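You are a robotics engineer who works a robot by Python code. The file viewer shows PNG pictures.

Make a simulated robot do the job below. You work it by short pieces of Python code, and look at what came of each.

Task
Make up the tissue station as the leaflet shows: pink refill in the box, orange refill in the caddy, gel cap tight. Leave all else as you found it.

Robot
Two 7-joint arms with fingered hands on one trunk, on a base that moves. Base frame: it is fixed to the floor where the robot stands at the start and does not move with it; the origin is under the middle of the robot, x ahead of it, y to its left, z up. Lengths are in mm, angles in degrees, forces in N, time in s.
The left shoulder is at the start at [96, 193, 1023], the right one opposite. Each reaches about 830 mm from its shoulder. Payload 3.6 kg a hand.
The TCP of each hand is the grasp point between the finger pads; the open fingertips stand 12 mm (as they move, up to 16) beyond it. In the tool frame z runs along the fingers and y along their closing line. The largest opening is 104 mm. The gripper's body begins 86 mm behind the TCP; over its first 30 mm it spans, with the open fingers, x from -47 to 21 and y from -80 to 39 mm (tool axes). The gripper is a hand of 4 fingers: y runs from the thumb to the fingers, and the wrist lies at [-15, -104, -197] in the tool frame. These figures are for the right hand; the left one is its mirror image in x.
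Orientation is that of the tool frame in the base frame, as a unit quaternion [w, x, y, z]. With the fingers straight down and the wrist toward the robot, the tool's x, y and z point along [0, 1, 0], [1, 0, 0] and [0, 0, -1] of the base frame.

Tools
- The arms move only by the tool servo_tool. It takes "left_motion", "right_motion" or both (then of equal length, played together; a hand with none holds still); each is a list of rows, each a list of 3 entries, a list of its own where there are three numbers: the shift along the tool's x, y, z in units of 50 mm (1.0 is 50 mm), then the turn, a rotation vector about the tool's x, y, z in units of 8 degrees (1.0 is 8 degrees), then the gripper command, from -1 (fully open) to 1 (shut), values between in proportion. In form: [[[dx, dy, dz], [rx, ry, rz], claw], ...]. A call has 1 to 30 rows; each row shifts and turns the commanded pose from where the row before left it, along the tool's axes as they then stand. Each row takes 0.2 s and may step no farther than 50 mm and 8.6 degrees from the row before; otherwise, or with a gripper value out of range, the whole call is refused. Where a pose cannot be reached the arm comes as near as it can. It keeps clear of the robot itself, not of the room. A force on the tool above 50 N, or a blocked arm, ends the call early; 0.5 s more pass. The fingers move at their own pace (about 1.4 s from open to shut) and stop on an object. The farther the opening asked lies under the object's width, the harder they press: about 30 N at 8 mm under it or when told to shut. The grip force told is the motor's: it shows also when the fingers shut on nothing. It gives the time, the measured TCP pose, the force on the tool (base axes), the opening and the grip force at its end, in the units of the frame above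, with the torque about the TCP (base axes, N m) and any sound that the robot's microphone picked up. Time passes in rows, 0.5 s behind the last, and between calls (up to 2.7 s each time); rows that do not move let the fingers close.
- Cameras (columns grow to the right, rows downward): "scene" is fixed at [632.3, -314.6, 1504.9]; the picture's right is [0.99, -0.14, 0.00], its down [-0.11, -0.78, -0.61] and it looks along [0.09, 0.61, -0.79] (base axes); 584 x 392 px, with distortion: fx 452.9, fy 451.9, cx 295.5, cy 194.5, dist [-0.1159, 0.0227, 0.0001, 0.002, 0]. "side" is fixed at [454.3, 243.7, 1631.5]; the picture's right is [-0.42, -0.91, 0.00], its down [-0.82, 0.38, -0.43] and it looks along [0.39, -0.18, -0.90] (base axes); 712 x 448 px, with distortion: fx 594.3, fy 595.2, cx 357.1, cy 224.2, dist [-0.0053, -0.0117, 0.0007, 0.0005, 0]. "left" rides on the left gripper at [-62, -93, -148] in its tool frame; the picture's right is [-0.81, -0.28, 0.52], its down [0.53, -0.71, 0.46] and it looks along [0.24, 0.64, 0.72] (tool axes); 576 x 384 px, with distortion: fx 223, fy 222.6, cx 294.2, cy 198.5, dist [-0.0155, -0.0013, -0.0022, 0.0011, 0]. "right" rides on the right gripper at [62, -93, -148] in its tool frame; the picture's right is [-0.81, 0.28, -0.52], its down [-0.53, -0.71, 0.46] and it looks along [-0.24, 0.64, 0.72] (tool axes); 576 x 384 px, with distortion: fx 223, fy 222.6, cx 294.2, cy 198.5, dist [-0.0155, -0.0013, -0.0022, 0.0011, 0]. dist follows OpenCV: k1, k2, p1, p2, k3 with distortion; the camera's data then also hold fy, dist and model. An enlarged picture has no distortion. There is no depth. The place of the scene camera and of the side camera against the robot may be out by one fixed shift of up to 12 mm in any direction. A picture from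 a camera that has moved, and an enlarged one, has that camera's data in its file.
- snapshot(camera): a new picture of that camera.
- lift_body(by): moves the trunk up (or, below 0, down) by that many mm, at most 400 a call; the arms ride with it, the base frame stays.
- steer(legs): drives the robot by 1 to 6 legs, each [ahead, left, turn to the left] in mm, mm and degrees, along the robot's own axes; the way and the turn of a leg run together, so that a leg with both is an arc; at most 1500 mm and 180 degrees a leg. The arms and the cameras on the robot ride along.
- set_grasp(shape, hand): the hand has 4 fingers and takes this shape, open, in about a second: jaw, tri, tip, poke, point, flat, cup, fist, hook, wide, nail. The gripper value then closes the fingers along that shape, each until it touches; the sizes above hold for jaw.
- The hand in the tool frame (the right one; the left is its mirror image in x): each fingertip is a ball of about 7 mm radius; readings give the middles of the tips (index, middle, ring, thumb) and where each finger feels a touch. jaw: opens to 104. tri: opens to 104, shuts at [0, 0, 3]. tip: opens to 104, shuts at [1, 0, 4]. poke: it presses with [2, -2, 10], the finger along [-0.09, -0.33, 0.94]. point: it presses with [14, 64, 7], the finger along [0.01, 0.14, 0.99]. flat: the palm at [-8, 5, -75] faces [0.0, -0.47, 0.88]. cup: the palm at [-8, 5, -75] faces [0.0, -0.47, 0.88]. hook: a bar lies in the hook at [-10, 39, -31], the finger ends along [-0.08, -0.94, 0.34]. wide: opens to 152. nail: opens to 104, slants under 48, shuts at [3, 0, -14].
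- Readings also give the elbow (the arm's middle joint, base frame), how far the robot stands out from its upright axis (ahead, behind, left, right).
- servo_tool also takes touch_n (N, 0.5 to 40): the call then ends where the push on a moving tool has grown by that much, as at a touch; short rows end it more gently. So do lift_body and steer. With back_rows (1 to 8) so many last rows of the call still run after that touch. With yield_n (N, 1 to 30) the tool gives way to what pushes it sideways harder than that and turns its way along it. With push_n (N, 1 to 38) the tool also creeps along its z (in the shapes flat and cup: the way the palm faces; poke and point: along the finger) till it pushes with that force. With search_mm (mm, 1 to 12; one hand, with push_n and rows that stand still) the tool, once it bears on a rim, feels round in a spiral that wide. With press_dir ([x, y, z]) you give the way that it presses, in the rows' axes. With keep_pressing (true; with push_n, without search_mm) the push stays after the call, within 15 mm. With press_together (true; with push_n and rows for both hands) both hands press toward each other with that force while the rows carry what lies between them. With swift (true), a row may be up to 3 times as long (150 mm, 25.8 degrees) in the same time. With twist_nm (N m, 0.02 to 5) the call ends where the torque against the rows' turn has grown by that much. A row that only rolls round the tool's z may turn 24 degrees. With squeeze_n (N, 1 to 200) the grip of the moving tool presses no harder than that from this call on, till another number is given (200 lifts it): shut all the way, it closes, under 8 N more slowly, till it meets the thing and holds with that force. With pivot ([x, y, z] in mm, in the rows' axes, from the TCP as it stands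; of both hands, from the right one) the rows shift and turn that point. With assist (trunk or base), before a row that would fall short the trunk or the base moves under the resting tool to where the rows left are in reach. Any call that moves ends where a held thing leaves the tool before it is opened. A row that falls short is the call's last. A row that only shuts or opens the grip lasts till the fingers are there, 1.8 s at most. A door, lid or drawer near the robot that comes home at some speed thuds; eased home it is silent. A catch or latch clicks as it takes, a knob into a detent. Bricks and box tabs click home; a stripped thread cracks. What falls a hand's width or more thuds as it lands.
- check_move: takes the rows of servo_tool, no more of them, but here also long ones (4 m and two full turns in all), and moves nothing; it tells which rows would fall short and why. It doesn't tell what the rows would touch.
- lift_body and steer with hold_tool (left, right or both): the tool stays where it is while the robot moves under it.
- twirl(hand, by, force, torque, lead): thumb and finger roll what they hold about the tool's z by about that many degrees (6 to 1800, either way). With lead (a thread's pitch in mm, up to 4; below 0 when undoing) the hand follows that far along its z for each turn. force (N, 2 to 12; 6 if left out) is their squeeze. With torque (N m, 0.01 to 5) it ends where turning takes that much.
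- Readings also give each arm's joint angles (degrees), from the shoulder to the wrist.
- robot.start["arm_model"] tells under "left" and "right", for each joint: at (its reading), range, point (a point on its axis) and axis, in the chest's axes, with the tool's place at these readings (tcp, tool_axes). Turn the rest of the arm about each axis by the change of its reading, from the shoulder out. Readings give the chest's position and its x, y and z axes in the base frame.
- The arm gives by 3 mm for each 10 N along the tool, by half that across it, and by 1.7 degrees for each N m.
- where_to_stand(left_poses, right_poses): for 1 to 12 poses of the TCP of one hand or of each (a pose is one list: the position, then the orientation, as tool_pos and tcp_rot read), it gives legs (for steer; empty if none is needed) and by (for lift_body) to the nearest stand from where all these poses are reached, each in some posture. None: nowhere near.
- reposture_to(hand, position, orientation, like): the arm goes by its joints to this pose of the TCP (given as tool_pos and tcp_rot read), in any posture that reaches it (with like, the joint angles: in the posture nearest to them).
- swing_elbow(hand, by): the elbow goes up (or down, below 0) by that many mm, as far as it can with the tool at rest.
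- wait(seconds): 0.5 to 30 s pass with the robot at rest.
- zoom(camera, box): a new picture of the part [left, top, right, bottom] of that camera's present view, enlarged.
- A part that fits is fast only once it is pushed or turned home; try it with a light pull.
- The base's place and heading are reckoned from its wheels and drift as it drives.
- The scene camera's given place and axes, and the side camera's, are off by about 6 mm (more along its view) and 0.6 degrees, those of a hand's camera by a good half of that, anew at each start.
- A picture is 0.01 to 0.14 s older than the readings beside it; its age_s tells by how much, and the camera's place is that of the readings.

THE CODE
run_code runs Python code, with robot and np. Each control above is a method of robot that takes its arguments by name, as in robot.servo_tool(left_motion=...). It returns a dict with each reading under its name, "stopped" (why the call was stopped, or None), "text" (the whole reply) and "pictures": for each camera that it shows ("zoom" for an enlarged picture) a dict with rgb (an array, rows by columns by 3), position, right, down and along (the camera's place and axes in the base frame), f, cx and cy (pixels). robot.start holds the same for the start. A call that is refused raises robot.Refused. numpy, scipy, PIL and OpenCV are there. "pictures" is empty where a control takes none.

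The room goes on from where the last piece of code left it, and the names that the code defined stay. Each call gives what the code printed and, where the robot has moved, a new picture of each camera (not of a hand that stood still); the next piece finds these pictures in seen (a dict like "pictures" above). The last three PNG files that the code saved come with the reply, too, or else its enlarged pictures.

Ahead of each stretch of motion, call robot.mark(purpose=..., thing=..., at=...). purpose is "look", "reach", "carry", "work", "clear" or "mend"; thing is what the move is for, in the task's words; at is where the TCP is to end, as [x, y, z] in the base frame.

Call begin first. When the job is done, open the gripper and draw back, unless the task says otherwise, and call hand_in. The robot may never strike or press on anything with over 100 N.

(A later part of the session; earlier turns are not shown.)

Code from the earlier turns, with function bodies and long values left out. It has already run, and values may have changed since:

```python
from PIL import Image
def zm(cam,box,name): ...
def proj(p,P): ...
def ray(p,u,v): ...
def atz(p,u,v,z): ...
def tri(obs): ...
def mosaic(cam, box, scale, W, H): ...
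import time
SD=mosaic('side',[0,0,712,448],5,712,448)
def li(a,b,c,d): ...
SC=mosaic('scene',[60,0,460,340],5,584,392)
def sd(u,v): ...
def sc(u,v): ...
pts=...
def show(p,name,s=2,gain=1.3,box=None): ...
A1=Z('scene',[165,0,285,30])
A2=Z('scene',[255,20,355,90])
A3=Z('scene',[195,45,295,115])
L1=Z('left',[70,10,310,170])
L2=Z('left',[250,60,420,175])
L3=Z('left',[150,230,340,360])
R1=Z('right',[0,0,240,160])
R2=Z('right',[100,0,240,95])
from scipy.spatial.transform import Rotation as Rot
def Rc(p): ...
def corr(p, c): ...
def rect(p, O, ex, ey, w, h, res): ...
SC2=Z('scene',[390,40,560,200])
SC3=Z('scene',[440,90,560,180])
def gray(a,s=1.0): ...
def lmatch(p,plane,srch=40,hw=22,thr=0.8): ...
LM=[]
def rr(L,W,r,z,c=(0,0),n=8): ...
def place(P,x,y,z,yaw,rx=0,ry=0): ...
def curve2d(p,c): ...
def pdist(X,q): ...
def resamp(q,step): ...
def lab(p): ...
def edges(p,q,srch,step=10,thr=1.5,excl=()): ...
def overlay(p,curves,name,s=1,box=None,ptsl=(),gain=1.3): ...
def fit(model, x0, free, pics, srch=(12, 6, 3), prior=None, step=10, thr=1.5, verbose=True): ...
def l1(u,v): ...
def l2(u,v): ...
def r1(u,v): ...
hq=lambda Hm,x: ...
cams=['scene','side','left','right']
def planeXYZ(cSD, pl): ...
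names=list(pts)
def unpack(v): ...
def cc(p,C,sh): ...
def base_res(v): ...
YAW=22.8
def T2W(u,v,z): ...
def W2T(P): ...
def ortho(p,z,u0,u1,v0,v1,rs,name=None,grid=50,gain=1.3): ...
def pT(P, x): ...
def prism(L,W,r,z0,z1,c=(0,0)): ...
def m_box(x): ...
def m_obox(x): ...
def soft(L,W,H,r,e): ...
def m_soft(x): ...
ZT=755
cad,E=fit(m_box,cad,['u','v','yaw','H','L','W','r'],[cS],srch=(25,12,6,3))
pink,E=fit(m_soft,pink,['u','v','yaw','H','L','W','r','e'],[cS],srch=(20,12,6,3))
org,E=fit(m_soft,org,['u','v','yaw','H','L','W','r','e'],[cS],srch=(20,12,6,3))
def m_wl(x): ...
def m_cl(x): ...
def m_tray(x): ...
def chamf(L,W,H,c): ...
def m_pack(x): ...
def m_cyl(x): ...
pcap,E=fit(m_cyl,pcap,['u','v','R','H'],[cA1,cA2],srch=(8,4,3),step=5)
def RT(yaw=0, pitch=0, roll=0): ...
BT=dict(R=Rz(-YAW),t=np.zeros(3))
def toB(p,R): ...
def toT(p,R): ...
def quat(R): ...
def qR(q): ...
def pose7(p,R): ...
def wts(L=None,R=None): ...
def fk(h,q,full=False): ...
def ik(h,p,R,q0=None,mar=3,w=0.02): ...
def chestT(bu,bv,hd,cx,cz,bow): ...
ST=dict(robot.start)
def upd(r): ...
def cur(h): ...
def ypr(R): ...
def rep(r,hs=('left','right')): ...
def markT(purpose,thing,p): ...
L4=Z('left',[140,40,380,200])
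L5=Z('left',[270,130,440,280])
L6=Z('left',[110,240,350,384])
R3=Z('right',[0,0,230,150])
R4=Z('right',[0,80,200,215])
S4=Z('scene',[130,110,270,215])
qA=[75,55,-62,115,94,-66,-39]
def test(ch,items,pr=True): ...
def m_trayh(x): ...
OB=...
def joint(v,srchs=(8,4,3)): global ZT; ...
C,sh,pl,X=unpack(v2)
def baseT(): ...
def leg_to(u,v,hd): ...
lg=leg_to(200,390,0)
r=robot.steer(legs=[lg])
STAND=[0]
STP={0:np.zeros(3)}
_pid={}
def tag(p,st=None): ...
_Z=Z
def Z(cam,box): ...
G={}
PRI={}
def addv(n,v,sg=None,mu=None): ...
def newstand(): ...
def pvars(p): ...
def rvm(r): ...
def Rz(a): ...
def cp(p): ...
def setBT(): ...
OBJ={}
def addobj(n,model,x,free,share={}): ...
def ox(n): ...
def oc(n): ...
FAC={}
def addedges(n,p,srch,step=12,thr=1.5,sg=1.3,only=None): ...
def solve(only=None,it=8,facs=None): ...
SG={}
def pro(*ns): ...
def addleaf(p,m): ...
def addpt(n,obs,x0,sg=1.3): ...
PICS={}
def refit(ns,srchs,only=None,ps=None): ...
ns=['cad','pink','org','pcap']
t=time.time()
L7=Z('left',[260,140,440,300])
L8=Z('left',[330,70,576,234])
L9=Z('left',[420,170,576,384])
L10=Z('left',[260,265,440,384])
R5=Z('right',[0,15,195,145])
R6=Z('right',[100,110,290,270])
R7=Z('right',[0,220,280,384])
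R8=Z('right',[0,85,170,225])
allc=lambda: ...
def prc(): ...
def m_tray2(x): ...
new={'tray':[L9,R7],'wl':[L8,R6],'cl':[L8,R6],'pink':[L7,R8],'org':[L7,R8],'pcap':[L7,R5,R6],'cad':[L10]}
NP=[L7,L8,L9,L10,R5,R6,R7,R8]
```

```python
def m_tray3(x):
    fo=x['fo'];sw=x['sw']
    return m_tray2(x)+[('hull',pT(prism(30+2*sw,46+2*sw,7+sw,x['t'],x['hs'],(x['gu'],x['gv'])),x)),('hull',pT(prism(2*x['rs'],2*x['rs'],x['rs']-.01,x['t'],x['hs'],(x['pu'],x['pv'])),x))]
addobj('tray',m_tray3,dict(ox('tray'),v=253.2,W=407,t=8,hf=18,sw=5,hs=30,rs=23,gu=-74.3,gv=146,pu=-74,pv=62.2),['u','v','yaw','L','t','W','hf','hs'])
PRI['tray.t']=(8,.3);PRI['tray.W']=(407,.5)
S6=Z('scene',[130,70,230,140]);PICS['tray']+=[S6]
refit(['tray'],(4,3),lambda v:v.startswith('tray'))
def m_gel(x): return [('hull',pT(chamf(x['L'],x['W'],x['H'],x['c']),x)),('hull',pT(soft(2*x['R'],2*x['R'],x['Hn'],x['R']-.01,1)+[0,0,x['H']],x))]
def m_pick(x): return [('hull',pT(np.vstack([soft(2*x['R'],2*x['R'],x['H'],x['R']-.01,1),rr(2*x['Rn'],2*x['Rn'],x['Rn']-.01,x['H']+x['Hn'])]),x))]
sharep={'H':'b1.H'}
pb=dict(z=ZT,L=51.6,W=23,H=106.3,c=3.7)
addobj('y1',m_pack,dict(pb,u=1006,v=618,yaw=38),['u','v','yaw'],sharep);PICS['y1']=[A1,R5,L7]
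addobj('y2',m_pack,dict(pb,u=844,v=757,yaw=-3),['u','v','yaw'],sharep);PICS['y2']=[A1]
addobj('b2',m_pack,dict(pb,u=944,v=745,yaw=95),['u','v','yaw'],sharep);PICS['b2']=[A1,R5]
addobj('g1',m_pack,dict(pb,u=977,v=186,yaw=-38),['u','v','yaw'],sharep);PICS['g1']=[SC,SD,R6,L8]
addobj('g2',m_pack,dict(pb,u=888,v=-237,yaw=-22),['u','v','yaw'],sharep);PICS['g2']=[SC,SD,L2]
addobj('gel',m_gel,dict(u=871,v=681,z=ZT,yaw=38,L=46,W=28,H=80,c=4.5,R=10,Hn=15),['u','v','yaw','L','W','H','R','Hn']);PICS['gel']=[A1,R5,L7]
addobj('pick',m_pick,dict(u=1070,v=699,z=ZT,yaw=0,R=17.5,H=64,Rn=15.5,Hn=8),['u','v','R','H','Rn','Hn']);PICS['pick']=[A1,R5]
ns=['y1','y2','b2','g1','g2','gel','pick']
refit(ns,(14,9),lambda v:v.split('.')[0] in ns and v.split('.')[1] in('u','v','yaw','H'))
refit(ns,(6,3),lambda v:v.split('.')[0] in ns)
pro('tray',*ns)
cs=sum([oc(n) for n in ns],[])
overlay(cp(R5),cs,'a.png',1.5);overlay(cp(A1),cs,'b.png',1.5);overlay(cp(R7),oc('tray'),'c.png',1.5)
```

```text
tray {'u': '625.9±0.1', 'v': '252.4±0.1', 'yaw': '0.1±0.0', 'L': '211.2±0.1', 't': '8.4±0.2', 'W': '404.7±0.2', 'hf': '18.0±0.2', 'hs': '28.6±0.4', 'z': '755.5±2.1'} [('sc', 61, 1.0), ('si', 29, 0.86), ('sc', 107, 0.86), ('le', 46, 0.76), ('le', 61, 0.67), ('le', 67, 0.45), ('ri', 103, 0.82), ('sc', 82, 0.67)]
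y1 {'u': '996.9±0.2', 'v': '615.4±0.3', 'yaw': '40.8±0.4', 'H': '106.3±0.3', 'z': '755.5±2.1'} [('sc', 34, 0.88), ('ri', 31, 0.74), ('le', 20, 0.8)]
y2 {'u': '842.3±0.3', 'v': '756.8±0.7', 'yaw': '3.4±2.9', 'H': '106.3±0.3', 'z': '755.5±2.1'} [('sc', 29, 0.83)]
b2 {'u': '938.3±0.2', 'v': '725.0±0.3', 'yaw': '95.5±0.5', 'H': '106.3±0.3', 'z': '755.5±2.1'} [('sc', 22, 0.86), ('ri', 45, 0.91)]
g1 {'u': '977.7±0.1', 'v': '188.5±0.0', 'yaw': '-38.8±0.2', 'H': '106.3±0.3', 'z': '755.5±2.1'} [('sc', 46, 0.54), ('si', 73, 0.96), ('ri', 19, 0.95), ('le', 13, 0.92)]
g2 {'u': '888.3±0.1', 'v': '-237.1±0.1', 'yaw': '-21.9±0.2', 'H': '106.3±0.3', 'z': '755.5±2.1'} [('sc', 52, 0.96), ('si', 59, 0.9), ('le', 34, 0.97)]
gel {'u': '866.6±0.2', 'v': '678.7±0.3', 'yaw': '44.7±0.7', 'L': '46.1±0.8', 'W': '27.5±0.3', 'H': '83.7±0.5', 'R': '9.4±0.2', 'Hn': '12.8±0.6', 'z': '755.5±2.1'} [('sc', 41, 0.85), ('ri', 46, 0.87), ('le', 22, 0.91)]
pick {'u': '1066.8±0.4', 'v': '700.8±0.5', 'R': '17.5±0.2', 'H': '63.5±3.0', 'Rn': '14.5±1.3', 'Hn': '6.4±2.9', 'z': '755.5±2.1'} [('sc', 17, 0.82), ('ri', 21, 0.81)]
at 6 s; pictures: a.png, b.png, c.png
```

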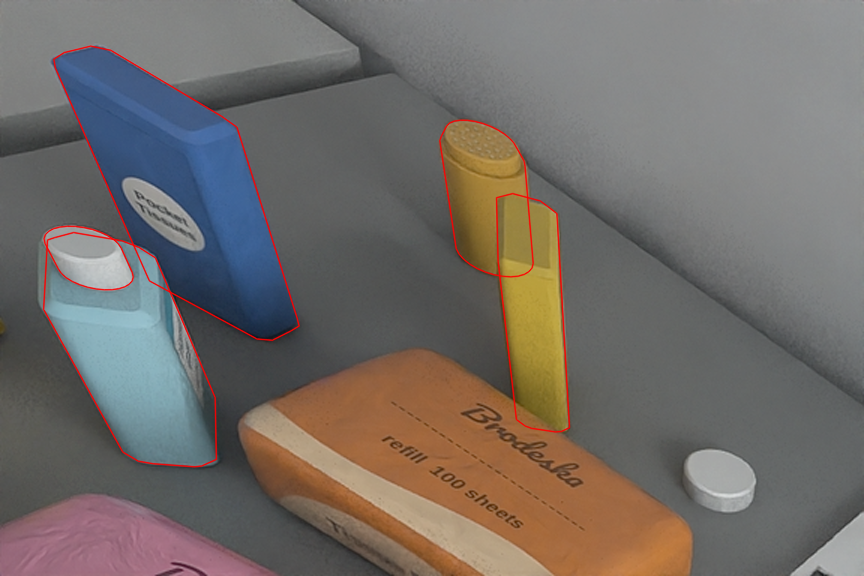

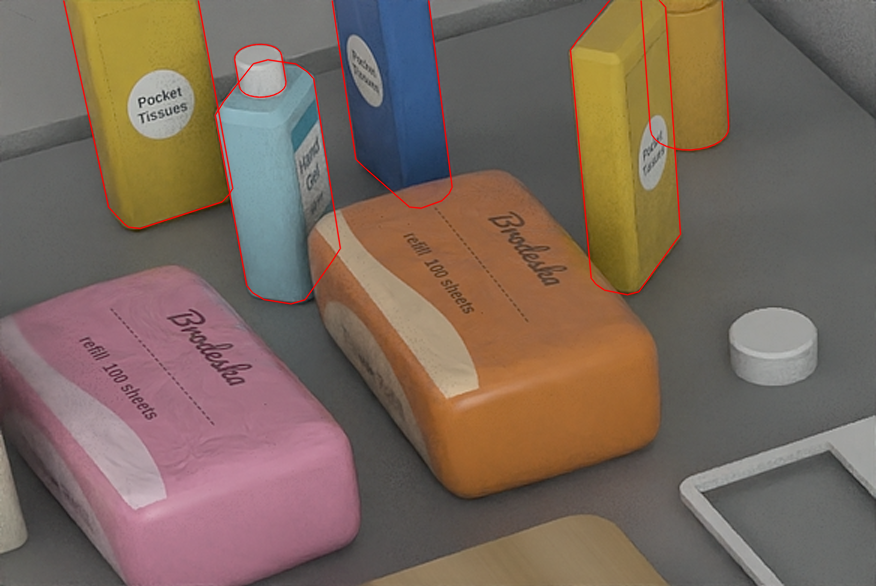

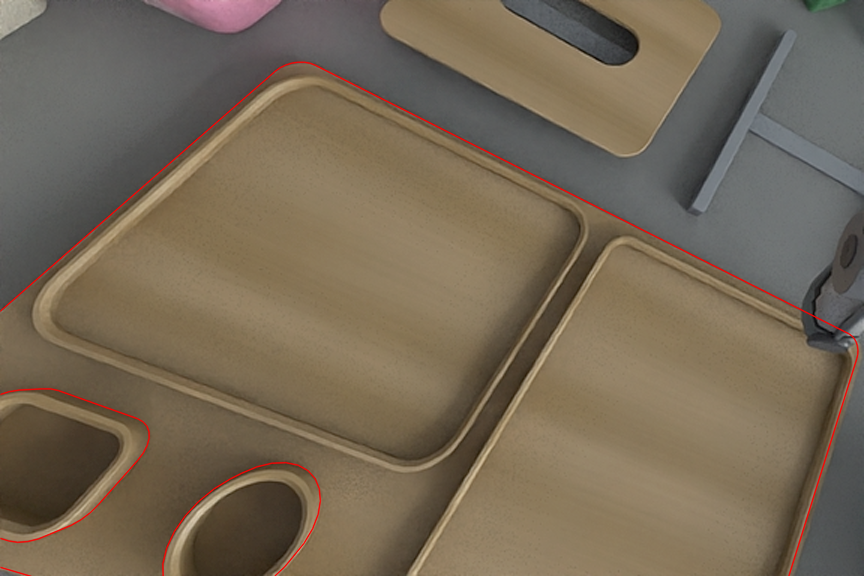

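```python
from scipy.spatial.transform import Slerp
from scipy.ndimage import uniform_filter1d
GR={'left':-1.0,'right':-1.0};WMAX={'left':104,'right':104}
def gv(h,w): return float(np.clip(1-2*w/WMAX[h],-1,1))
def plan(paths,v=45,w=8.0,blend=2.0):
    # paths: {hand:[(p,R,width or None[,vmax]),...]} equal numbers of waypoints; returns {hand:[(p,R,g)]}
    hs=list(paths);W={}
    for h in hs:
        p,R=cur(h);g=GR[h];W[h]=[(p,R,g,v)]
        for a in paths[h]:
            if len(a)>2 and a[2] is not None: g=gv(h,a[2])
            W[h].append((np.array(a[0],float),a[1],g,a[3] if len(a)>3 else v))
    n=len(W[hs[0]]);T=[0]
    for i in range(1,n):
        T.append(T[-1]+max(max(np.linalg.norm(W[h][i][0]-W[h][i-1][0])/W[h][i][3],np.degrees(Rot.from_matrix(W[h][i][1]@W[h][i-1][1].T).magnitude())/w,0.05) for h in hs))
    N=max(1,int(np.ceil(T[-1]+blend-1e-6)));T=np.array(T)*(N-blend)/T[-1] if N>blend else np.array(T)
    out={}
    for h in hs:
        sl=Slerp(T,Rot.from_matrix([a[1] for a in W[h]]));P=np.array([a[0] for a in W[h]]);g=[a[2] for a in W[h]];o=[]
        for k in range(1,N+1):
            ts=np.clip(k-np.linspace(0,blend,9),0,T[-1])
            o.append((np.array([np.interp(ts,T,P[:,j]).mean() for j in range(3)]),sl(ts).mean().as_matrix(),float(np.interp(min(k,T[-1]),T,g))))
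        o[-1]=(P[-1],W[h][-1][1],g[-1]);out[h]=o
    return out
def torows(h,seq,start=None):
    p,R=start or cur(h);rows=[]
    for q,S,g in seq:
        rows.append([(R.T@(q-p)/50).tolist(),(np.degrees(Rot.from_matrix(R.T@S).as_rotvec())/8).tolist(),float(g)]);p,R=q,S
    return rows
def chk(paths,**kw):
    pl_=plan(paths,**kw);a={}
    for h,s in pl_.items():
        k=int(np.ceil(len(s)/30));s=s[::-1][::k][::-1];a[h+'_motion']=torows(h,s)
    r=robot.check_move(**a);print(len(list(pl_.values())[0]),'rows;',r['text'][:900]);return r
def go(paths,v=45,w=8.0,blend=2.0,hold=0,quiet=False,**kw):
    pl_=plan(paths,v,w,blend)
    for h in pl_: pl_[h]+=[pl_[h][-1]]*hold
    N=len(list(pl_.values())[0]);k=int(np.ceil(N/30));cuts=np.linspace(0,N,k+1).round().astype(int)
    for a,b in zip(cuts[:-1],cuts[1:]):
        r=robot.servo_tool(**{h+'_motion':torows(h,s[a:b],None if a==0 else s[a-1][:2]) for h,s in pl_.items()},**kw);upd(r)
        for h,s in pl_.items(): GR[h]=s[b-1][2]
        if r.get('stopped'): break
    if not quiet or r.get('stopped'): rep(r,list(paths))
    return r
def grip(ws,n=1,**kw):
    for h,w in ws.items(): GR[h]=gv(h,w)
    r=robot.servo_tool(**{h+'_motion':[[[0,0,0],[0,0,0],GR[h]]]*n for h in ws},**kw);rep(r,list(ws));return r
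def oT(n,d=(0,0,0)):
    x=ox(n);return np.array([x['u'],x['v'],x['z']])+Rz(x['yaw'])@np.array(d,float)
solve();prc();pro('cad','tray')
yc=ox('cad')['yaw'];pL=oT('cad',(0,87.5,70));pR=oT('cad',(0,-87.5,70));print(pL,pR,cur('left')[0])
P={'left':[(pL+[0,0,85],RT(yc-90),40)]}
r=chk(P)
```

```text
scene [ 5.45 -2.38 -1.31 -0.22  0.07 -0.51] [2.75 2.78 3.21 0.02 0.09 0.12]
side [ 1.35  3.06  0.28  0.27 -0.12  0.15] [2.77 2.74 3.21 0.03 0.08 0.14]
left [ 0.71  0.32  2.12  0.57 -0.03 -0.09] [1.68 1.64 2.18 0.09 0.09 0.12]
right [ 0.02 -0.05 -2.6  -0.25 -0.08  0.16] [1.68 1.66 2.22 0.09 0.09 0.12]
sh [5.8 1.5 1.1] ZT 755.46 2.04 stand [-0.13  3.74  0.25]
cad {'u': '614.1±2.8', 'v': '646.4±1.8', 'yaw': '-1.5±0.2', 'L': '185.3±0.3', 'W': '178.4±0.5', 'H': '83.6±0.4', 'z': '755.5±2.0'} [('sc', 88, 0.99), ('le', 72, 1.0)]
tray {'u': '626.3±2.1', 'v': '252.8±1.8', 'yaw': '0.0±0.2', 'L': '211.3±0.2', 't': '8.4±0.2', 'W': '405.4±0.3', 'hf': '17.9±0.2', 'hs': '28.2±0.4', 'z': '755.5±2.0'} [('sc', 61, 1.0), ('si', 29, 0.9), ('sc', 107, 0.86), ('le', 46, 0.76), ('le', 61, 0.69), ('le', 67, 0.73), ('ri', 103, 0.82), ('sc', 82, 0.66)]
[616.45525443 733.89979141 825.45518348] [611.80692719 558.96153644 825.45518348] [ 691.99579867  569.13875232 1044.6       ]
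14 rows; every row is in reach
left fingertips at the last pose, as now bent (base frame): [[301.0, 854.0, 907.0], [317.0, 859.0, 906.0], [333.0, 864.0, 910.0], [264.0, 965.0, 908.0]]
at 6 s; pictures: scene, side
```

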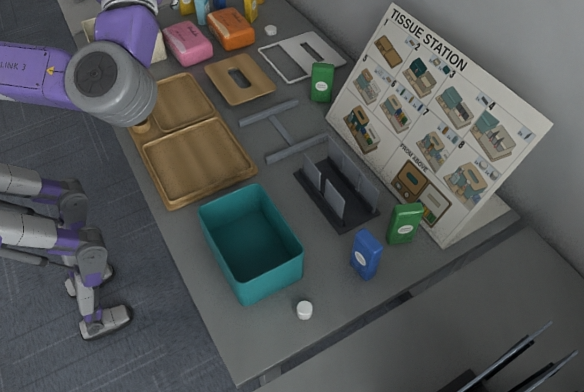

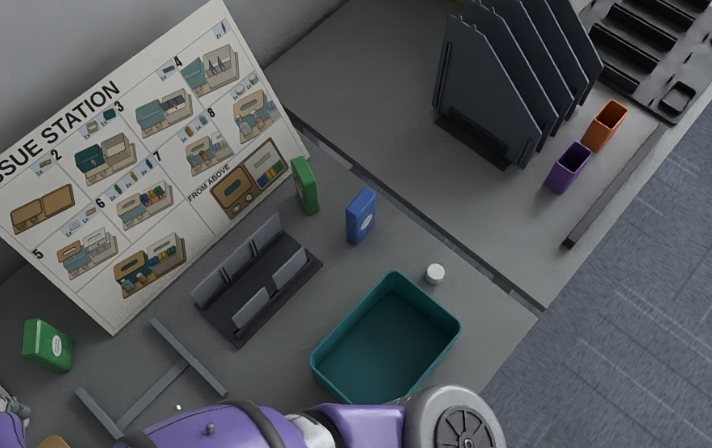

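```python
markT('reach','caddy',pL)
r=go(P)
def chest():
    p,R=toT(ST['chest position'],np.array(ST['chest axes']).T);return p,R
ch=chest();pt=pR+[0,0,130];q,e=ik('right',ch[1].T@(pt-ch[0]),ch[1].T@RT(yc+90),qA);print(q.round(0),e)
markT('reach','caddy',pR)
ps=pose7(pt,RT(yc+90))
try:
    r=robot.reposture_to(hand='right',position=ps[:3],orientation=ps[3:],like=q.round(1).tolist());rep(r)
except robot.Refused as e: print('refused',e)
```

```text
t 9.5 stopped: None
  left [616.5 734.  909.4] ypr [-91.6   0.4   0.1] F [-0.4 -0.6 -0.1] M [-0.05 -0.01 -0.03] w 40.2 g 0.1 q [60, 66, -20, 97, 107, -94, -72]
  > left joints allow a turn about the tool's z of: [120.0, -60.0]
[110.  13. -79. 102.  83. -63.  -0.] 0.00023584698527100723
t 14.0 stopped: None
  left [616.4 734.1 909. ] ypr [-91.5   0.2   0.1] F [ 0.9 -0.  -0.3] M [-0.01 -0.02  0.  ] w 39.8 g 0.1 q [61, 67, -21, 97, 108, -93, -72]
  right [611.3 558.7 955.9] ypr [88.3 -0.3  0.2] F [-0.4  0.4  0.7] M [ 0.01 -0.01 -0.02] w 103.8 g 0.0 q [109, 13, -77, 102, 82, -66, 0]
at 14 s; pictures: scene, right, left, side
```

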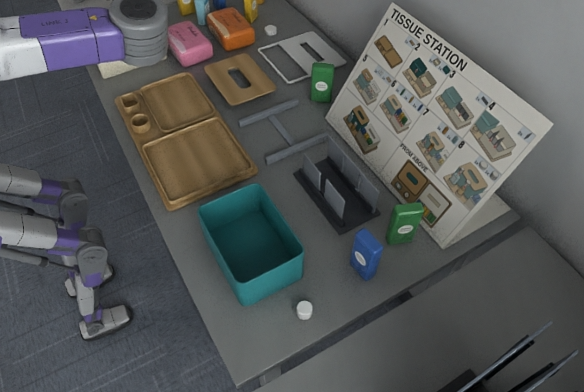

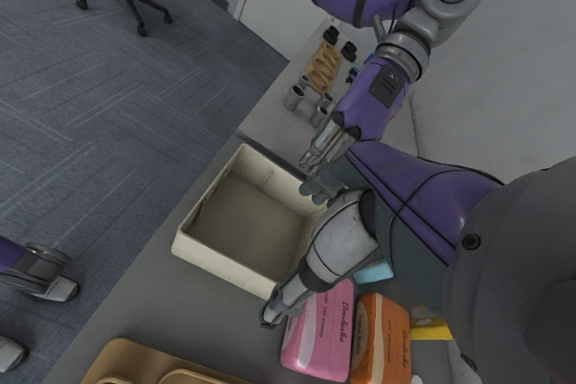

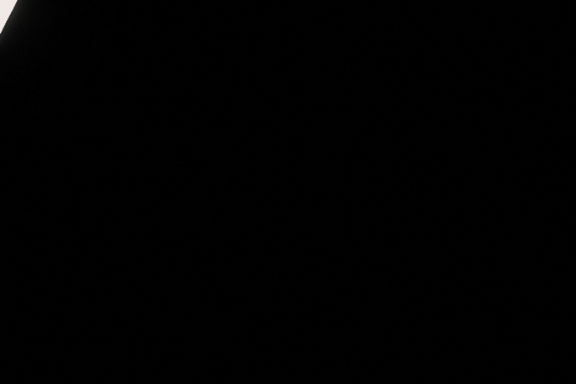

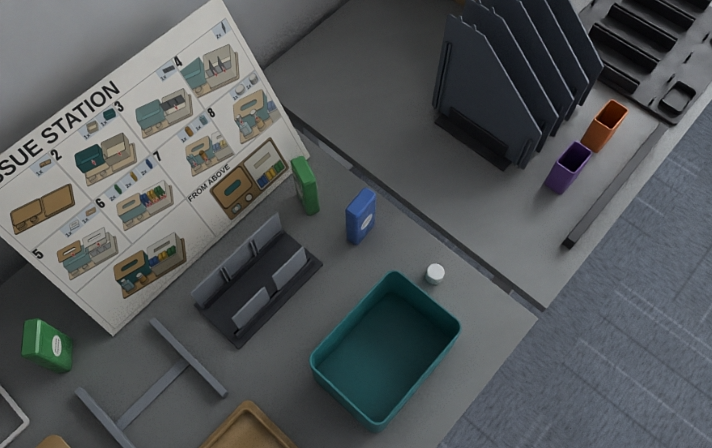

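```python
R9=Z('right',[150,130,350,310]);R10=Z('right',[260,265,440,384]);R11=Z('right',[70,290,260,384])
PICS['cad']+=[R9];PICS['pink']+=[R10];PICS['org']+=[R10];PICS['tray']+=[R11]
a=overlay(cp(R9),oc('cad'),None,1.5)
for s in (8,4):
    addedges('cad',R9,s);addedges('pink',R10,s);addedges('org',R10,s);addedges('tray',R11,s,only=[0]);solve(it=4)
prc();pro('cad','pink','org','tray')
b=overlay(cp(R9),oc('cad'),None,1.5);Image.fromarray(np.hstack([a,b])).save('a.png')
```

```text
scene [ 4.69 -2.36 -1.48 -0.22  0.12 -0.43] [2.7  2.77 3.2  0.02 0.09 0.11]
side [ 1.1   2.94  0.14  0.26 -0.09  0.24] [2.74 2.74 3.19 0.03 0.07 0.13]
left [-0.03  1.56  0.95  0.61  0.03 -0.  ] [1.11 1.06 1.49 0.09 0.08 0.11]
right [-0.94  0.64 -4.18 -0.3  -0.07  0.21] [1.08 1.   1.48 0.09 0.08 0.11]
sh [4.5 2.  1.4] ZT 756.01 1.96 stand [1.31 4.18 0.29]
cad {'u': '614.3±2.1', 'v': '647.8±1.1', 'yaw': '-1.7±0.2', 'L': '185.5±0.3', 'W': '178.6±0.4', 'H': '83.5±0.4', 'z': '756.0±2.0'} [('sc', 88, 0.99), ('le', 72, 1.0), ('ri', 81, 0.78)]
pink {'u': '767.6±1.9', 'v': '559.0±1.4', 'yaw': '2.9±0.2', 'L': '95.6±0.3', 'W': '150.4±0.3', 'H': '53.8±0.4', 'r': '15.4±0.4', 'e': '12.6±0.4', 'z': '756.0±2.0'} [('sc', 60, 0.9), ('le', 52, 0.81), ('ri', 63, 1.0), ('ri', 73, 0.79)]
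org {'u': '903.6±1.9', 'v': '562.7±1.7', 'yaw': '-2.0±0.2', 'L': '95.6±0.3', 'W': '150.4±0.3', 'H': '53.8±0.4', 'r': '15.4±0.4', 'e': '12.6±0.4', 'z': '756.0±2.0'} [('sc', 57, 0.93), ('sc', 59, 0.9), ('le', 42, 0.95), ('ri', 62, 0.95), ('ri', 58, 0.81)]
tray {'u': '625.8±1.2', 'v': '253.9±1.1', 'yaw': '-0.1±0.1', 'L': '211.3±0.2', 't': '8.4±0.2', 'W': '405.4±0.3', 'hf': '17.9±0.2', 'hs': '28.2±0.4', 'z': '756.0±2.0'} [('sc', 61, 1.0), ('si', 29, 0.9), ('sc', 107, 0.86), ('le', 46, 0.76), ('le', 61, 0.69), ('le', 67, 0.7), ('ri', 103, 0.82), ('sc', 82, 0.66)]
at 14 s; pictures: a.png
```

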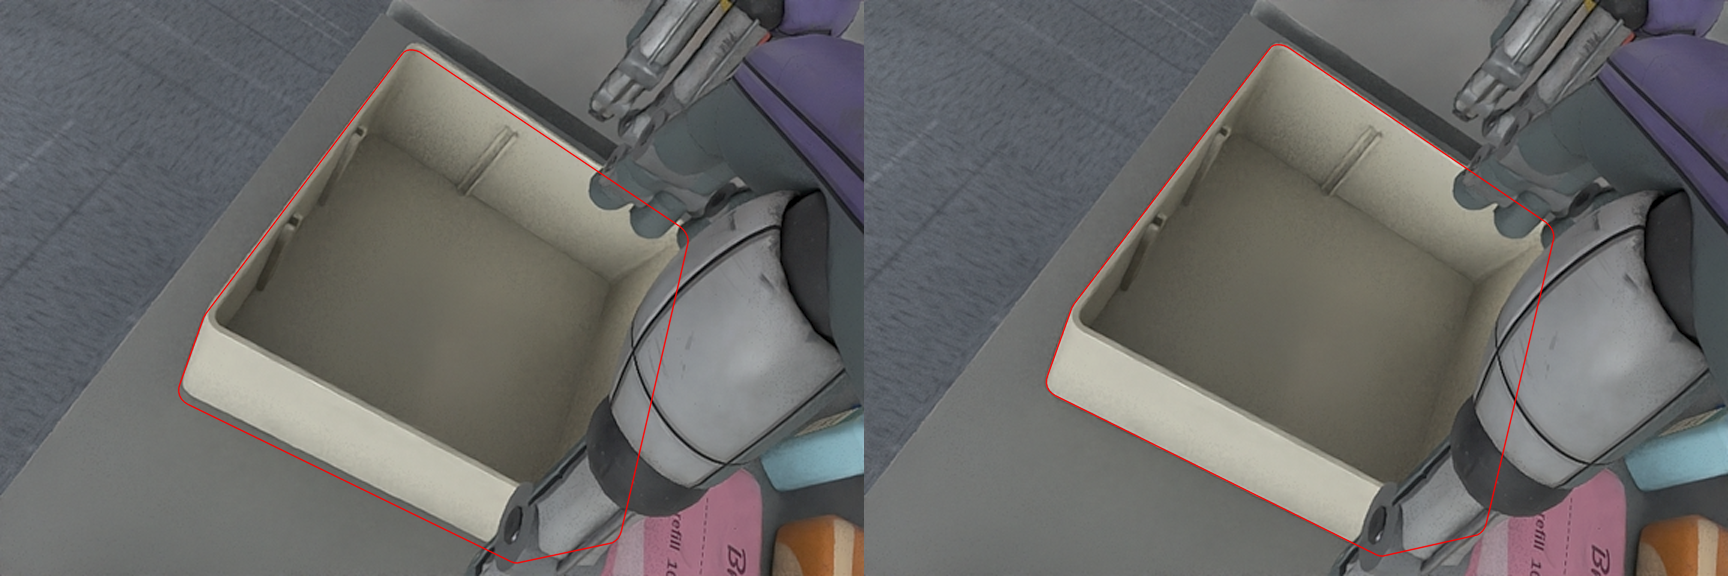

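```python
yc=ox('cad')['yaw'];pL=oT('cad',(0,87.7,68));pR=oT('cad',(0,-87.7,68))
markT('reach','caddy',pR)
P={'left':[(pL+[0,0,50],RT(yc-90),36),(pL,RT(yc-90),36,22)],'right':[(pR+[0,0,50],RT(yc+90),36,20),(pR,RT(yc+90),36,22)]}
r=go(P)
if not r['stopped']:
    r=grip({'left':0,'right':0},n=2);print(r['left_fingertips'],r['right_fingertips'])
```

```text
t 16.2 stopped: None
  left [616.8 735.8 823.8] ypr [-91.9  -0.1   0. ] F [ 0.3  0.2 -0.5] M [0.01 0.04 0.02] w 37.9 g 0.0 q [52, 64, -23, 93, 102, -86, -81]
  right [613.1 561.  822.2] ypr [88.5  0.1 -0.1] F [-0.   1.  -0.1] M [ 0.03 -0.    0.03] w 34.5 g 0.0 q [96, 13, -86, 96, 71, -54, -6]
  > left joints allow a turn about the tool's z of: [120.0, -60.0]
  > right joints allow a turn about the tool's z of: [150.0, -100.0]
t 18.8 stopped: None
  left [616.9 735.6 823.7] ypr [-92.2  -0.2   0.2] F [ 0.  -2.1 -1. ] M [-0.02 -0.03 -0.08] w 0.2 g 30.3 q [52, 64, -23, 93, 102, -86, -81]
  right [613.1 561.5 822.3] ypr [88.6  0.3 -0.1] F [-0.   2.8  0.3] M [ 0.06 -0.01  0.1 ] w 0.0 g 30.0 q [96, 13, -86, 96, 71, -54, -6]
  > left_touch: [[-5.7, 2.0, 3.1], [7.8, 0.4, 4.0], [26.6, 0.8, -0.2], [-1.1, -1.5, 2.0]]
  > right_touch: [[5.6, 0.4, 3.5], [-10.4, 0.6, 3.7], [-28.3, 0.6, 1.1], [0.2, -2.8, 2.7]]
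  > left joints allow a turn about the tool's z of: [120.0, -60.0]
  > right joints allow a turn about the tool's z of: [150.0, -100.0]
[[-6.3, 5.3, 2.6], [8.1, 5.8, 3.6], [26.4, 5.7, -0.5], [-0.9, -5.8, 1.9]] [[5.7, 3.9, 3.9], [-9.6, 5.4, 3.1], [-28.3, 3.7, 1.6], [0.2, -7.7, 1.8]]
at 19 s; pictures: scene, right, left, side
```

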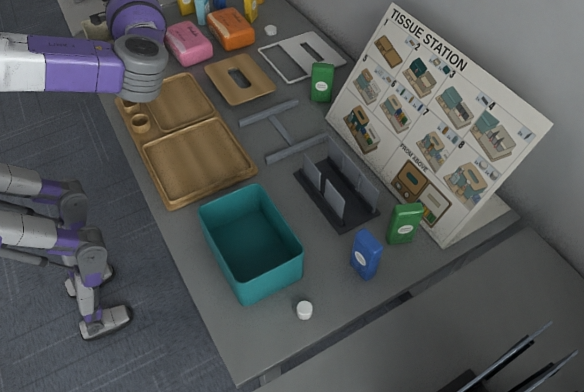

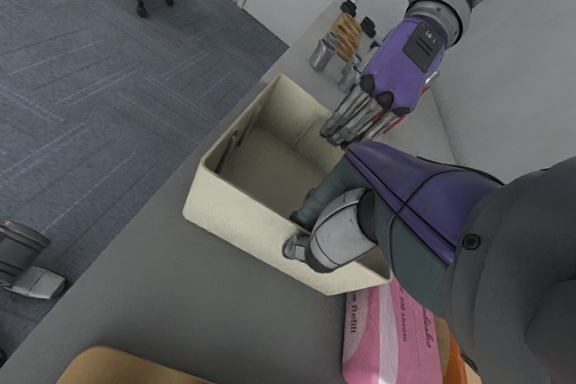

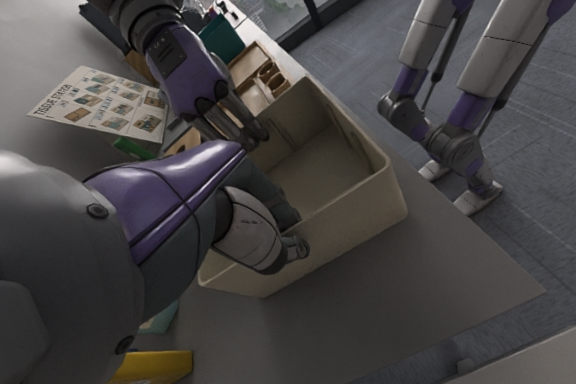

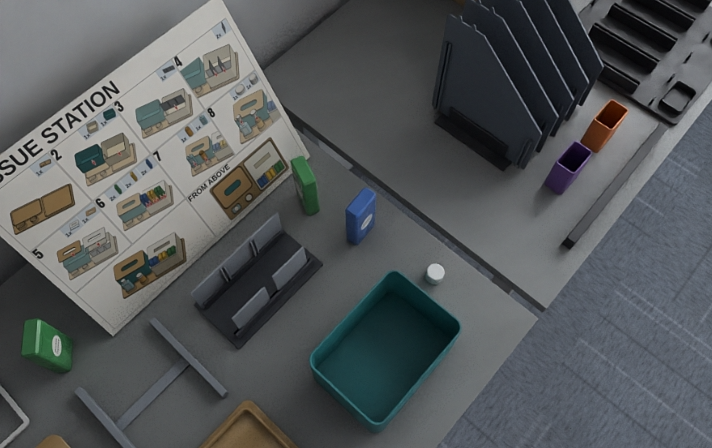

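```python
def opose(n):
    x=ox(n);return np.array([x['u'],x['v'],x['z']]),Rz(x['yaw'])@rvm(np.radians([x.get('rx',0),x.get('ry',0),0]))
HELD={}
def hold(h,po,Ro):
    p,R=cur(h);HELD[h]=(R.T@(np.array(po)-p),R.T@Ro)
def hp(h,po,Ro):
    d,M=HELD[h];R=Ro@M.T;return np.array(po,float)-R@d,R
def hobj(h):
    p,R=cur(h);d,M=HELD[h];return p+R@d,R@M
def opath(hs,wps): return {h:[(*hp(h,a[0],a[1]),*a[2:]) for a in wps] for h in hs}
po,Ro=opose('cad')
for h in ('left','right'): hold(h,po,Ro)
tc=oT('tray',(0,-100.2,8.4));Rt=Rz(ox('tray')['yaw']);print(tc)
P=opath(['left','right'],[(po+[0,0,60],Ro,None,20),(np.r_[tc[:2],po[2]+65],Rt,None,40),(tc+[0,0,22],Rt,None,20)])
r=chk(P,blend=2.5)
if 'every row is in reach' in r['text']:
    markT('carry','caddy',hp('right',tc,Rt)[0]);r=go(P,blend=2.5,hold=2)
```

```text
[625.69574973 153.67780971 764.40807652]
20 rows; every row is in reach
left fingertips at the last pose, as now bent (base frame): [[482.0, 453.0, 851.0], [495.0, 457.0, 850.0], [512.0, 464.0, 854.0], [482.0, 465.0, 852.0]]
right fingertips at the last pose, as now bent (base frame): [[542.0, 299.0, 850.0], [556.0, 306.0, 851.0], [573.0, 312.0, 853.0], [552.0, 290.0, 852.0]]
t 23.5 stopped: None
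  left [628.4 239.8 853.1] ypr [-90.1  -0.1  -0.1] F [-0.7 -1.8 -1.7] M [-0.06 -0.06 -0.21] w 0.2 g 29.6 q [80, 3, -59, 92, 61, -79, -21]
  right [626.1  67.5 853.4] ypr [90.2  0.4 -0.1] F [ 0.2  2.7 -1.8] M [0.03 0.01 0.11] w 0.0 g 29.8 q [90, 80, -72, 95, 122, -71, -84]
  > left_touch: [[-4.8, 0.6, 3.3], [9.8, 0.3, 4.3], [27.5, 1.6, -0.4], [-0.6, -1.3, 1.8]]
  > right_touch: [[5.3, -0.3, 3.9], [-11.7, -0.6, 3.0], [-26.7, -0.8, 0.4], [-0.4, -3.6, 2.7]]
  > left joints allow a turn about the tool's z of: [80.0, -100.0]
  > right joints allow a turn about the tool's z of: [60.0, -120.0]
at 24 s; pictures: scene, right, left, side
```

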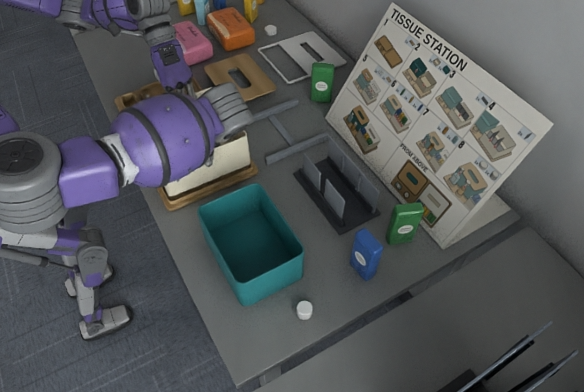

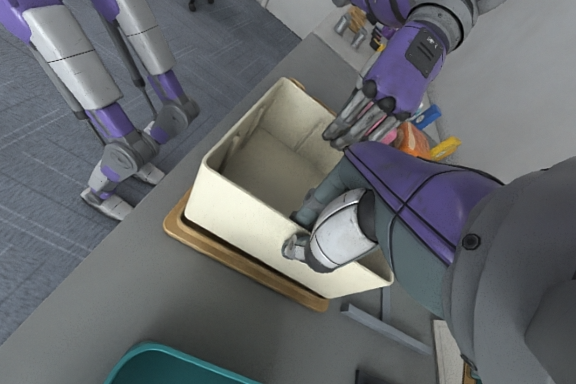

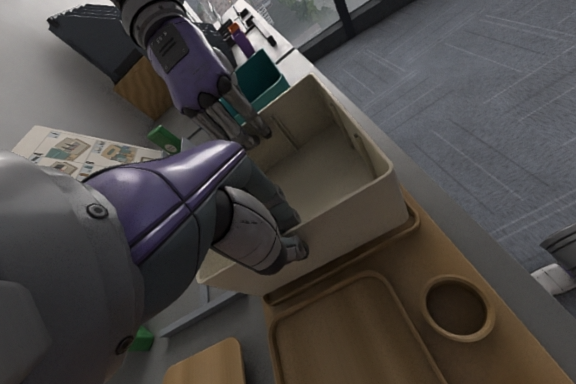

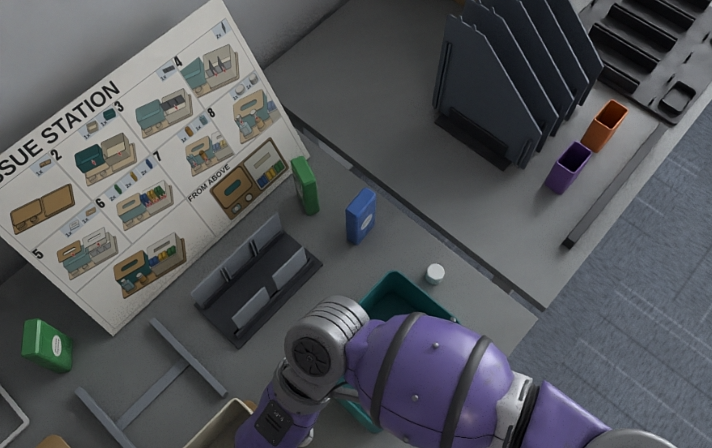

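```python
def fromheld(n,h,model,x,share={},free=('u','v','z','yaw','rx','ry')):
    po,Ro=hobj(h);yaw=np.degrees(np.arctan2(Ro[1,0],Ro[0,0]));rv=np.degrees(Rot.from_matrix(Rz(-yaw)@Ro).as_rotvec())
    addobj(n,model,dict(x,u=po[0],v=po[1],z=po[2],yaw=yaw,rx=rv[0],ry=rv[1]),list(free),share)
Ra=Z('right',[150,65,410,325]);La=Z('left',[190,60,440,320]);Lb=Z('left',[255,190,510,384]);Sa=Z('scene',[150,110,270,215])
fromheld('cadH','right',m_box,ox('cad'),{k:'cad.'+k for k in 'LWH'});PICS['cadH']=[Ra,La,Sa]
print(hobj('right')[0],hobj('left')[0])
for s in (7,4,3):
    for p in PICS['cadH']: addedges('cadH',p,s,step=8,thr=3)
    addedges('tray',Ra,s,only=[0]);addedges('tray',Lb,s,only=[0,2]);addedges('box',Ra,s)
    solve(it=3)
prc();pro('cadH','tray')
Image.fromarray(np.hstack([overlay(cp(p),oc('cadH')+oc('tray'),None,1.3)[:498] for p in (Ra,La)])).save('a.png');overlay(cp(Sa),oc('cadH')+oc('tray'),'b.png',1.3)
```

```text
[624.91704608 153.96215536 787.27579321] [628.65582092 151.8947923  785.51396201]
scene [ 4.52 -2.93 -1.14 -0.21  0.1  -0.52] [2.66 2.75 3.18 0.02 0.05 0.06]
side [ 1.87  3.12  0.19  0.28 -0.14  0.17] [2.72 2.69 3.18 0.03 0.05 0.07]
left [ 0.41  1.27 -0.66  0.6  -0.07 -0.07] [1.03 0.92 1.42 0.05 0.06 0.06]
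right [-1.38  1.24 -5.35 -0.21 -0.07  0.18] [1.03 0.91 1.42 0.05 0.05 0.06]
sh [3.2 1.9 1.7] ZT 758.12 1.93 stand [-0.17  2.08  0.29]
cadH {'u': '625.1±0.6', 'v': '149.6±0.5', 'z': '789.1±2.0', 'yaw': '-1.2±0.1', 'rx': '-0.2±0.1', 'ry': '-0.2±0.1', 'L': '184.9±0.2', 'W': '178.3±0.3', 'H': '83.0±0.3'} [('ri', 111, 0.83), ('le', 108, 0.77), ('sc', 65, 0.97)]
tray {'u': '623.9±0.7', 'v': '253.4±0.5', 'yaw': '0.0±0.1', 'L': '210.8±0.2', 't': '8.1±0.2', 'W': '404.8±0.3', 'hf': '17.3±0.2', 'hs': '27.6±0.4', 'z': '758.1±1.9'} [('sc', 61, 1.0), ('si', 29, 0.9), ('sc', 107, 0.85), ('le', 46, 0.76), ('le', 61, 0.69), ('le', 67, 0.76), ('ri', 103, 0.82), ('sc', 82, 0.67), ('ri', 69, 0.52), ('le', 80, 0.79)]
at 24 s; pictures: a.png, b.png
```

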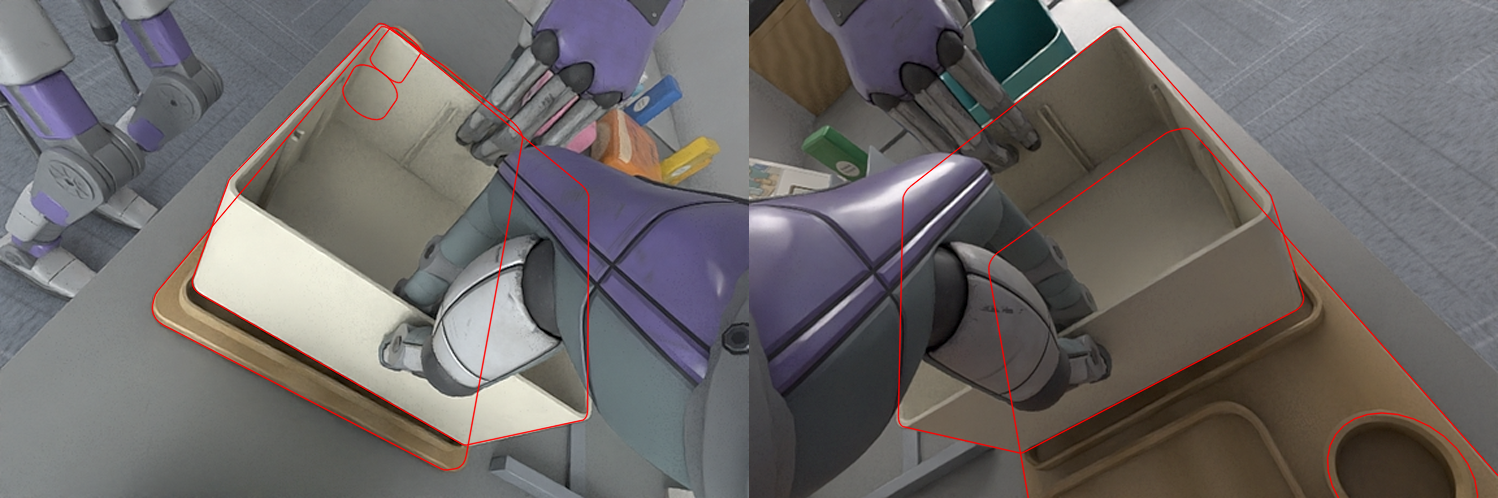

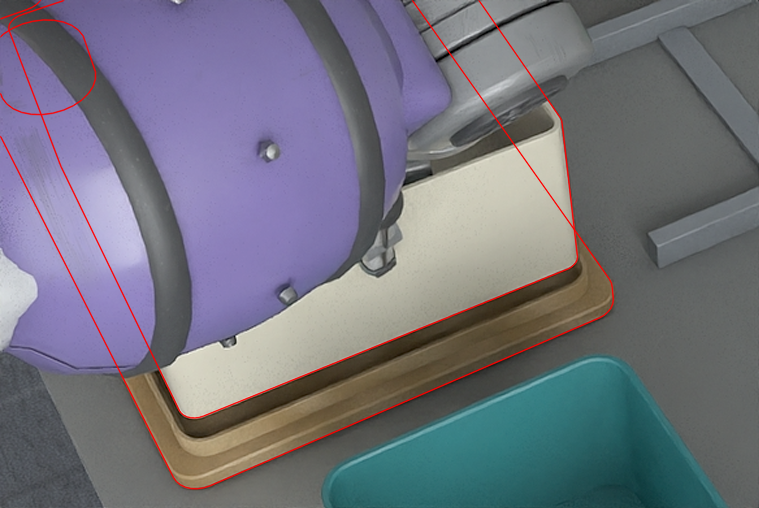

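```python
po,Ro=opose('cadH')
for h in ('left','right'): hold(h,po,Ro)
tc=oT('tray',(0,-100.2,8.1));Rt=Rz(ox('tray')['yaw'])
markT('carry','caddy',hp('right',tc,Rt)[0])
P=opath(['left','right'],[(tc+[0,0,15],Rt,None,5),(tc+[0,0,-6],Rt,None,3)])
r=go(P,blend=0.5,touch_n=5)
print(hobj('left'),hobj('right')[0],tc)
```

```text
t 25.8 stopped: stopped in row 9 (left hand): the force on the tool changed by as much as was asked; the commanded pose now lies on the row's line, as far along as the tool got
  left [624.9 242.  834.1] ypr [-89.4   0.1  -0.1] F [ 0.5 -4.4 -1.1] M [ 0.01  0.02 -0.14] w 0.2 g 30.4 q [78, 4, -60, 93, 60, -77, -21]
  right [625.   68.9 833.3] ypr [91.4  0.5  0.1] F [1.  2.3 0.9] M [0.01 0.01 0.1 ] w 0.0 g 30.1 q [88, 78, -73, 94, 121, -70, -86]
  > left_touch: [[-5.4, 0.9, 3.2], [10.4, 1.0, 4.0], [27.5, 1.6, 0.1], [0.0, -1.3, 1.5]]
  > right_touch: [[5.9, 0.4, 3.8], [-10.1, -1.4, 2.7], [-26.2, -0.7, -0.3], [-0.1, -3.1, 3.0]]
  > left joints allow a turn about the tool's z of: [80.0, -100.0]
  > right joints allow a turn about the tool's z of: [60.0, -120.0]
  > stopped in row 9 (left hand): the force on the tool changed by as much as was asked; the commanded pose now lies on the row's line, as far along as the tool got
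(array([624.9001508 , 152.88049614, 770.44483756]), array([[ 0.99994922,  0.0095966 , -0.00307685],
       [-0.00957592,  0.99993193,  0.00666631],
       [ 0.00314061, -0.00663651,  0.99997305]])) [624.17148212 152.36280587 769.05881078] [623.87536459 153.20025851 766.21832182]
at 26 s; pictures: scene, right, left, side
```

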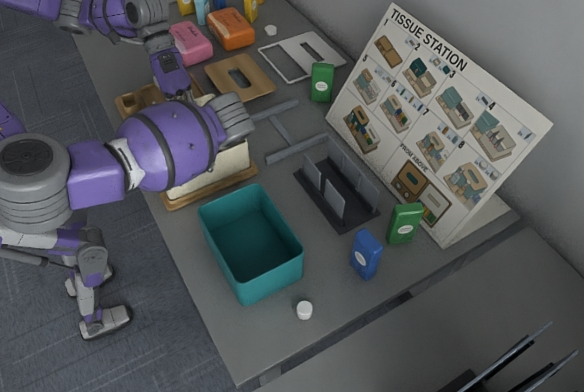

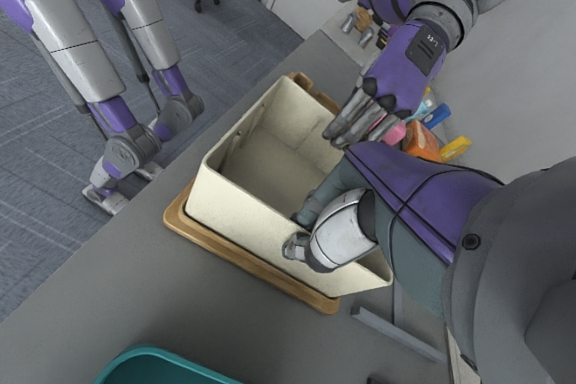

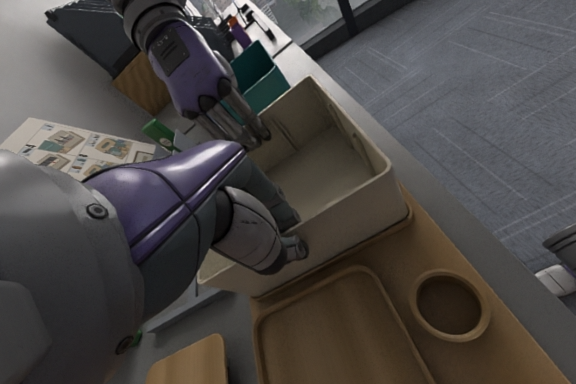

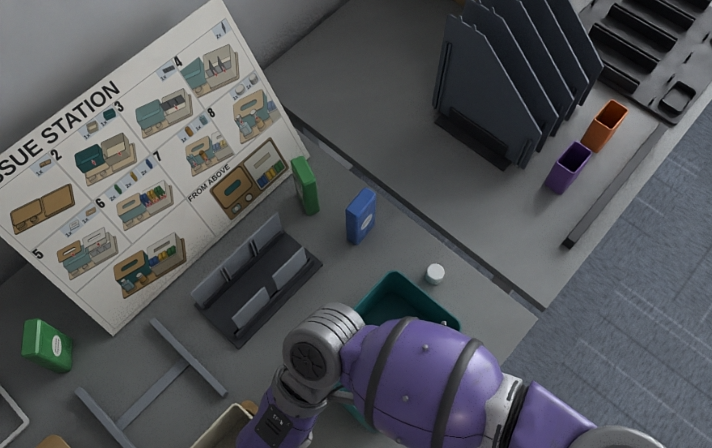

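```python
P={h:[(cur(h)[0]+[0,0,-5],cur(h)[1],None,1.7)] for h in ('left','right')}
r=go(P,blend=0,hold=2,touch_n=8)
print(hobj('left')[0],hobj('right')[0],tc)
```

```text
t 27.2 stopped: stopped in row 4 (right hand): the force on the tool changed by as much as was asked; the commanded pose now lies on the row's line, as far along as the tool got
  left [624.9 242.  834. ] ypr [-89.2  -0.1   0. ] F [-0.5  1.2  1.5] M [-0.03  0.   -0.18] w 0.2 g 30.1 q [78, 4, -60, 93, 59, -77, -21]
  right [624.7  69.1 833.1] ypr [91.4  0.5  0.1] F [ 0.4 -0.6  1.4] M [0.01 0.03 0.04] w 0.0 g 29.9 q [88, 78, -73, 94, 121, -70, -86]
  > left_touch: [[-5.6, 0.9, 2.3], [9.5, 1.1, 3.6], [27.0, 1.2, 0.0], [0.7, -1.6, 1.8]]
  > right_touch: [[6.8, -0.8, 4.0], [-9.7, -1.4, 2.8], [-27.8, -1.0, 0.0], [-0.1, -3.6, 2.9]]
  > left joints allow a turn about the tool's z of: [80.0, -100.0]
  > right joints allow a turn about the tool's z of: [60.0, -120.0]
  > stopped in row 4 (right hand): the force on the tool changed by as much as was asked; the commanded pose now lies on the row's line, as far along as the tool got
[625.45817792 153.10814041 770.02939467] [623.93262859 152.57004725 768.85881078] [623.87536459 153.20025851 766.21832182]
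at 27 s; pictures: scene, side
```

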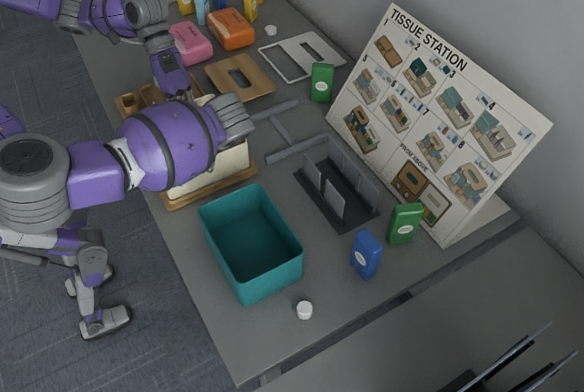

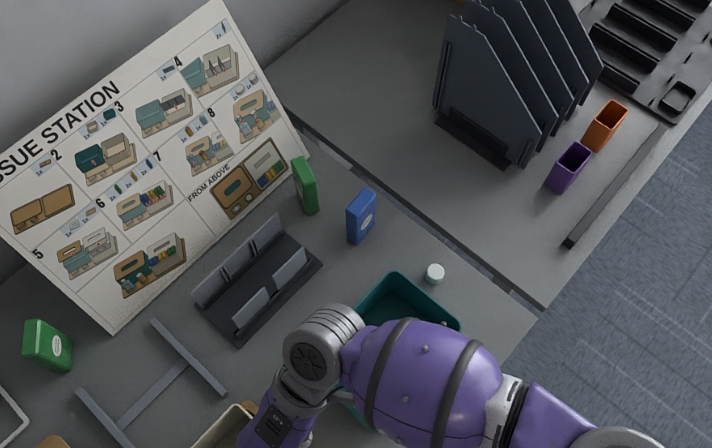

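```python
Ra=Z('right',[150,65,410,325]);La=Z('left',[190,60,440,320]);Sa=Z('scene',[150,110,270,215]);Rb=Z('right',[150,170,350,320]);Lb=Z('left',[240,170,440,310])
def m_rim(x): return [('loop',pT(rr(x['L'],x['W'],x['r'],x['H']),x))]
fromheld('cad2','right',m_box,ox('cad'),{k:'cad.'+k for k in 'LWH'});PICS['cad2']=[Ra,La,Sa]
def m_boxtop(x): return [('hull',pT(prism(x['L'],x['W'],x['r'],9,x['H']),x))]
OBJ['cad2']['m']=m_boxtop
refit(['cad2'],(4,3),lambda v:v.startswith('cad2'));pro('cad2')
Image.fromarray(np.hstack([overlay(cp(p),[],None,1.4,gain=1.5) for p in (Rb,Lb)])).save('a.png');overlay(cp(Sa),[],'b.png',1.5)
```

```text
cad2 {'u': '624.4±0.2', 'v': '154.8±0.2', 'z': '767.9±0.2', 'yaw': '-0.2±0.1', 'rx': '2.0±0.2', 'ry': '0.3±0.2', 'L': '184.9±0.2', 'W': '178.3±0.3', 'H': '83.0±0.3'} [('ri', 78, 0.62), ('le', 76, 0.64), ('sc', 58, 0.64)]
at 27 s; pictures: a.png, b.png
```

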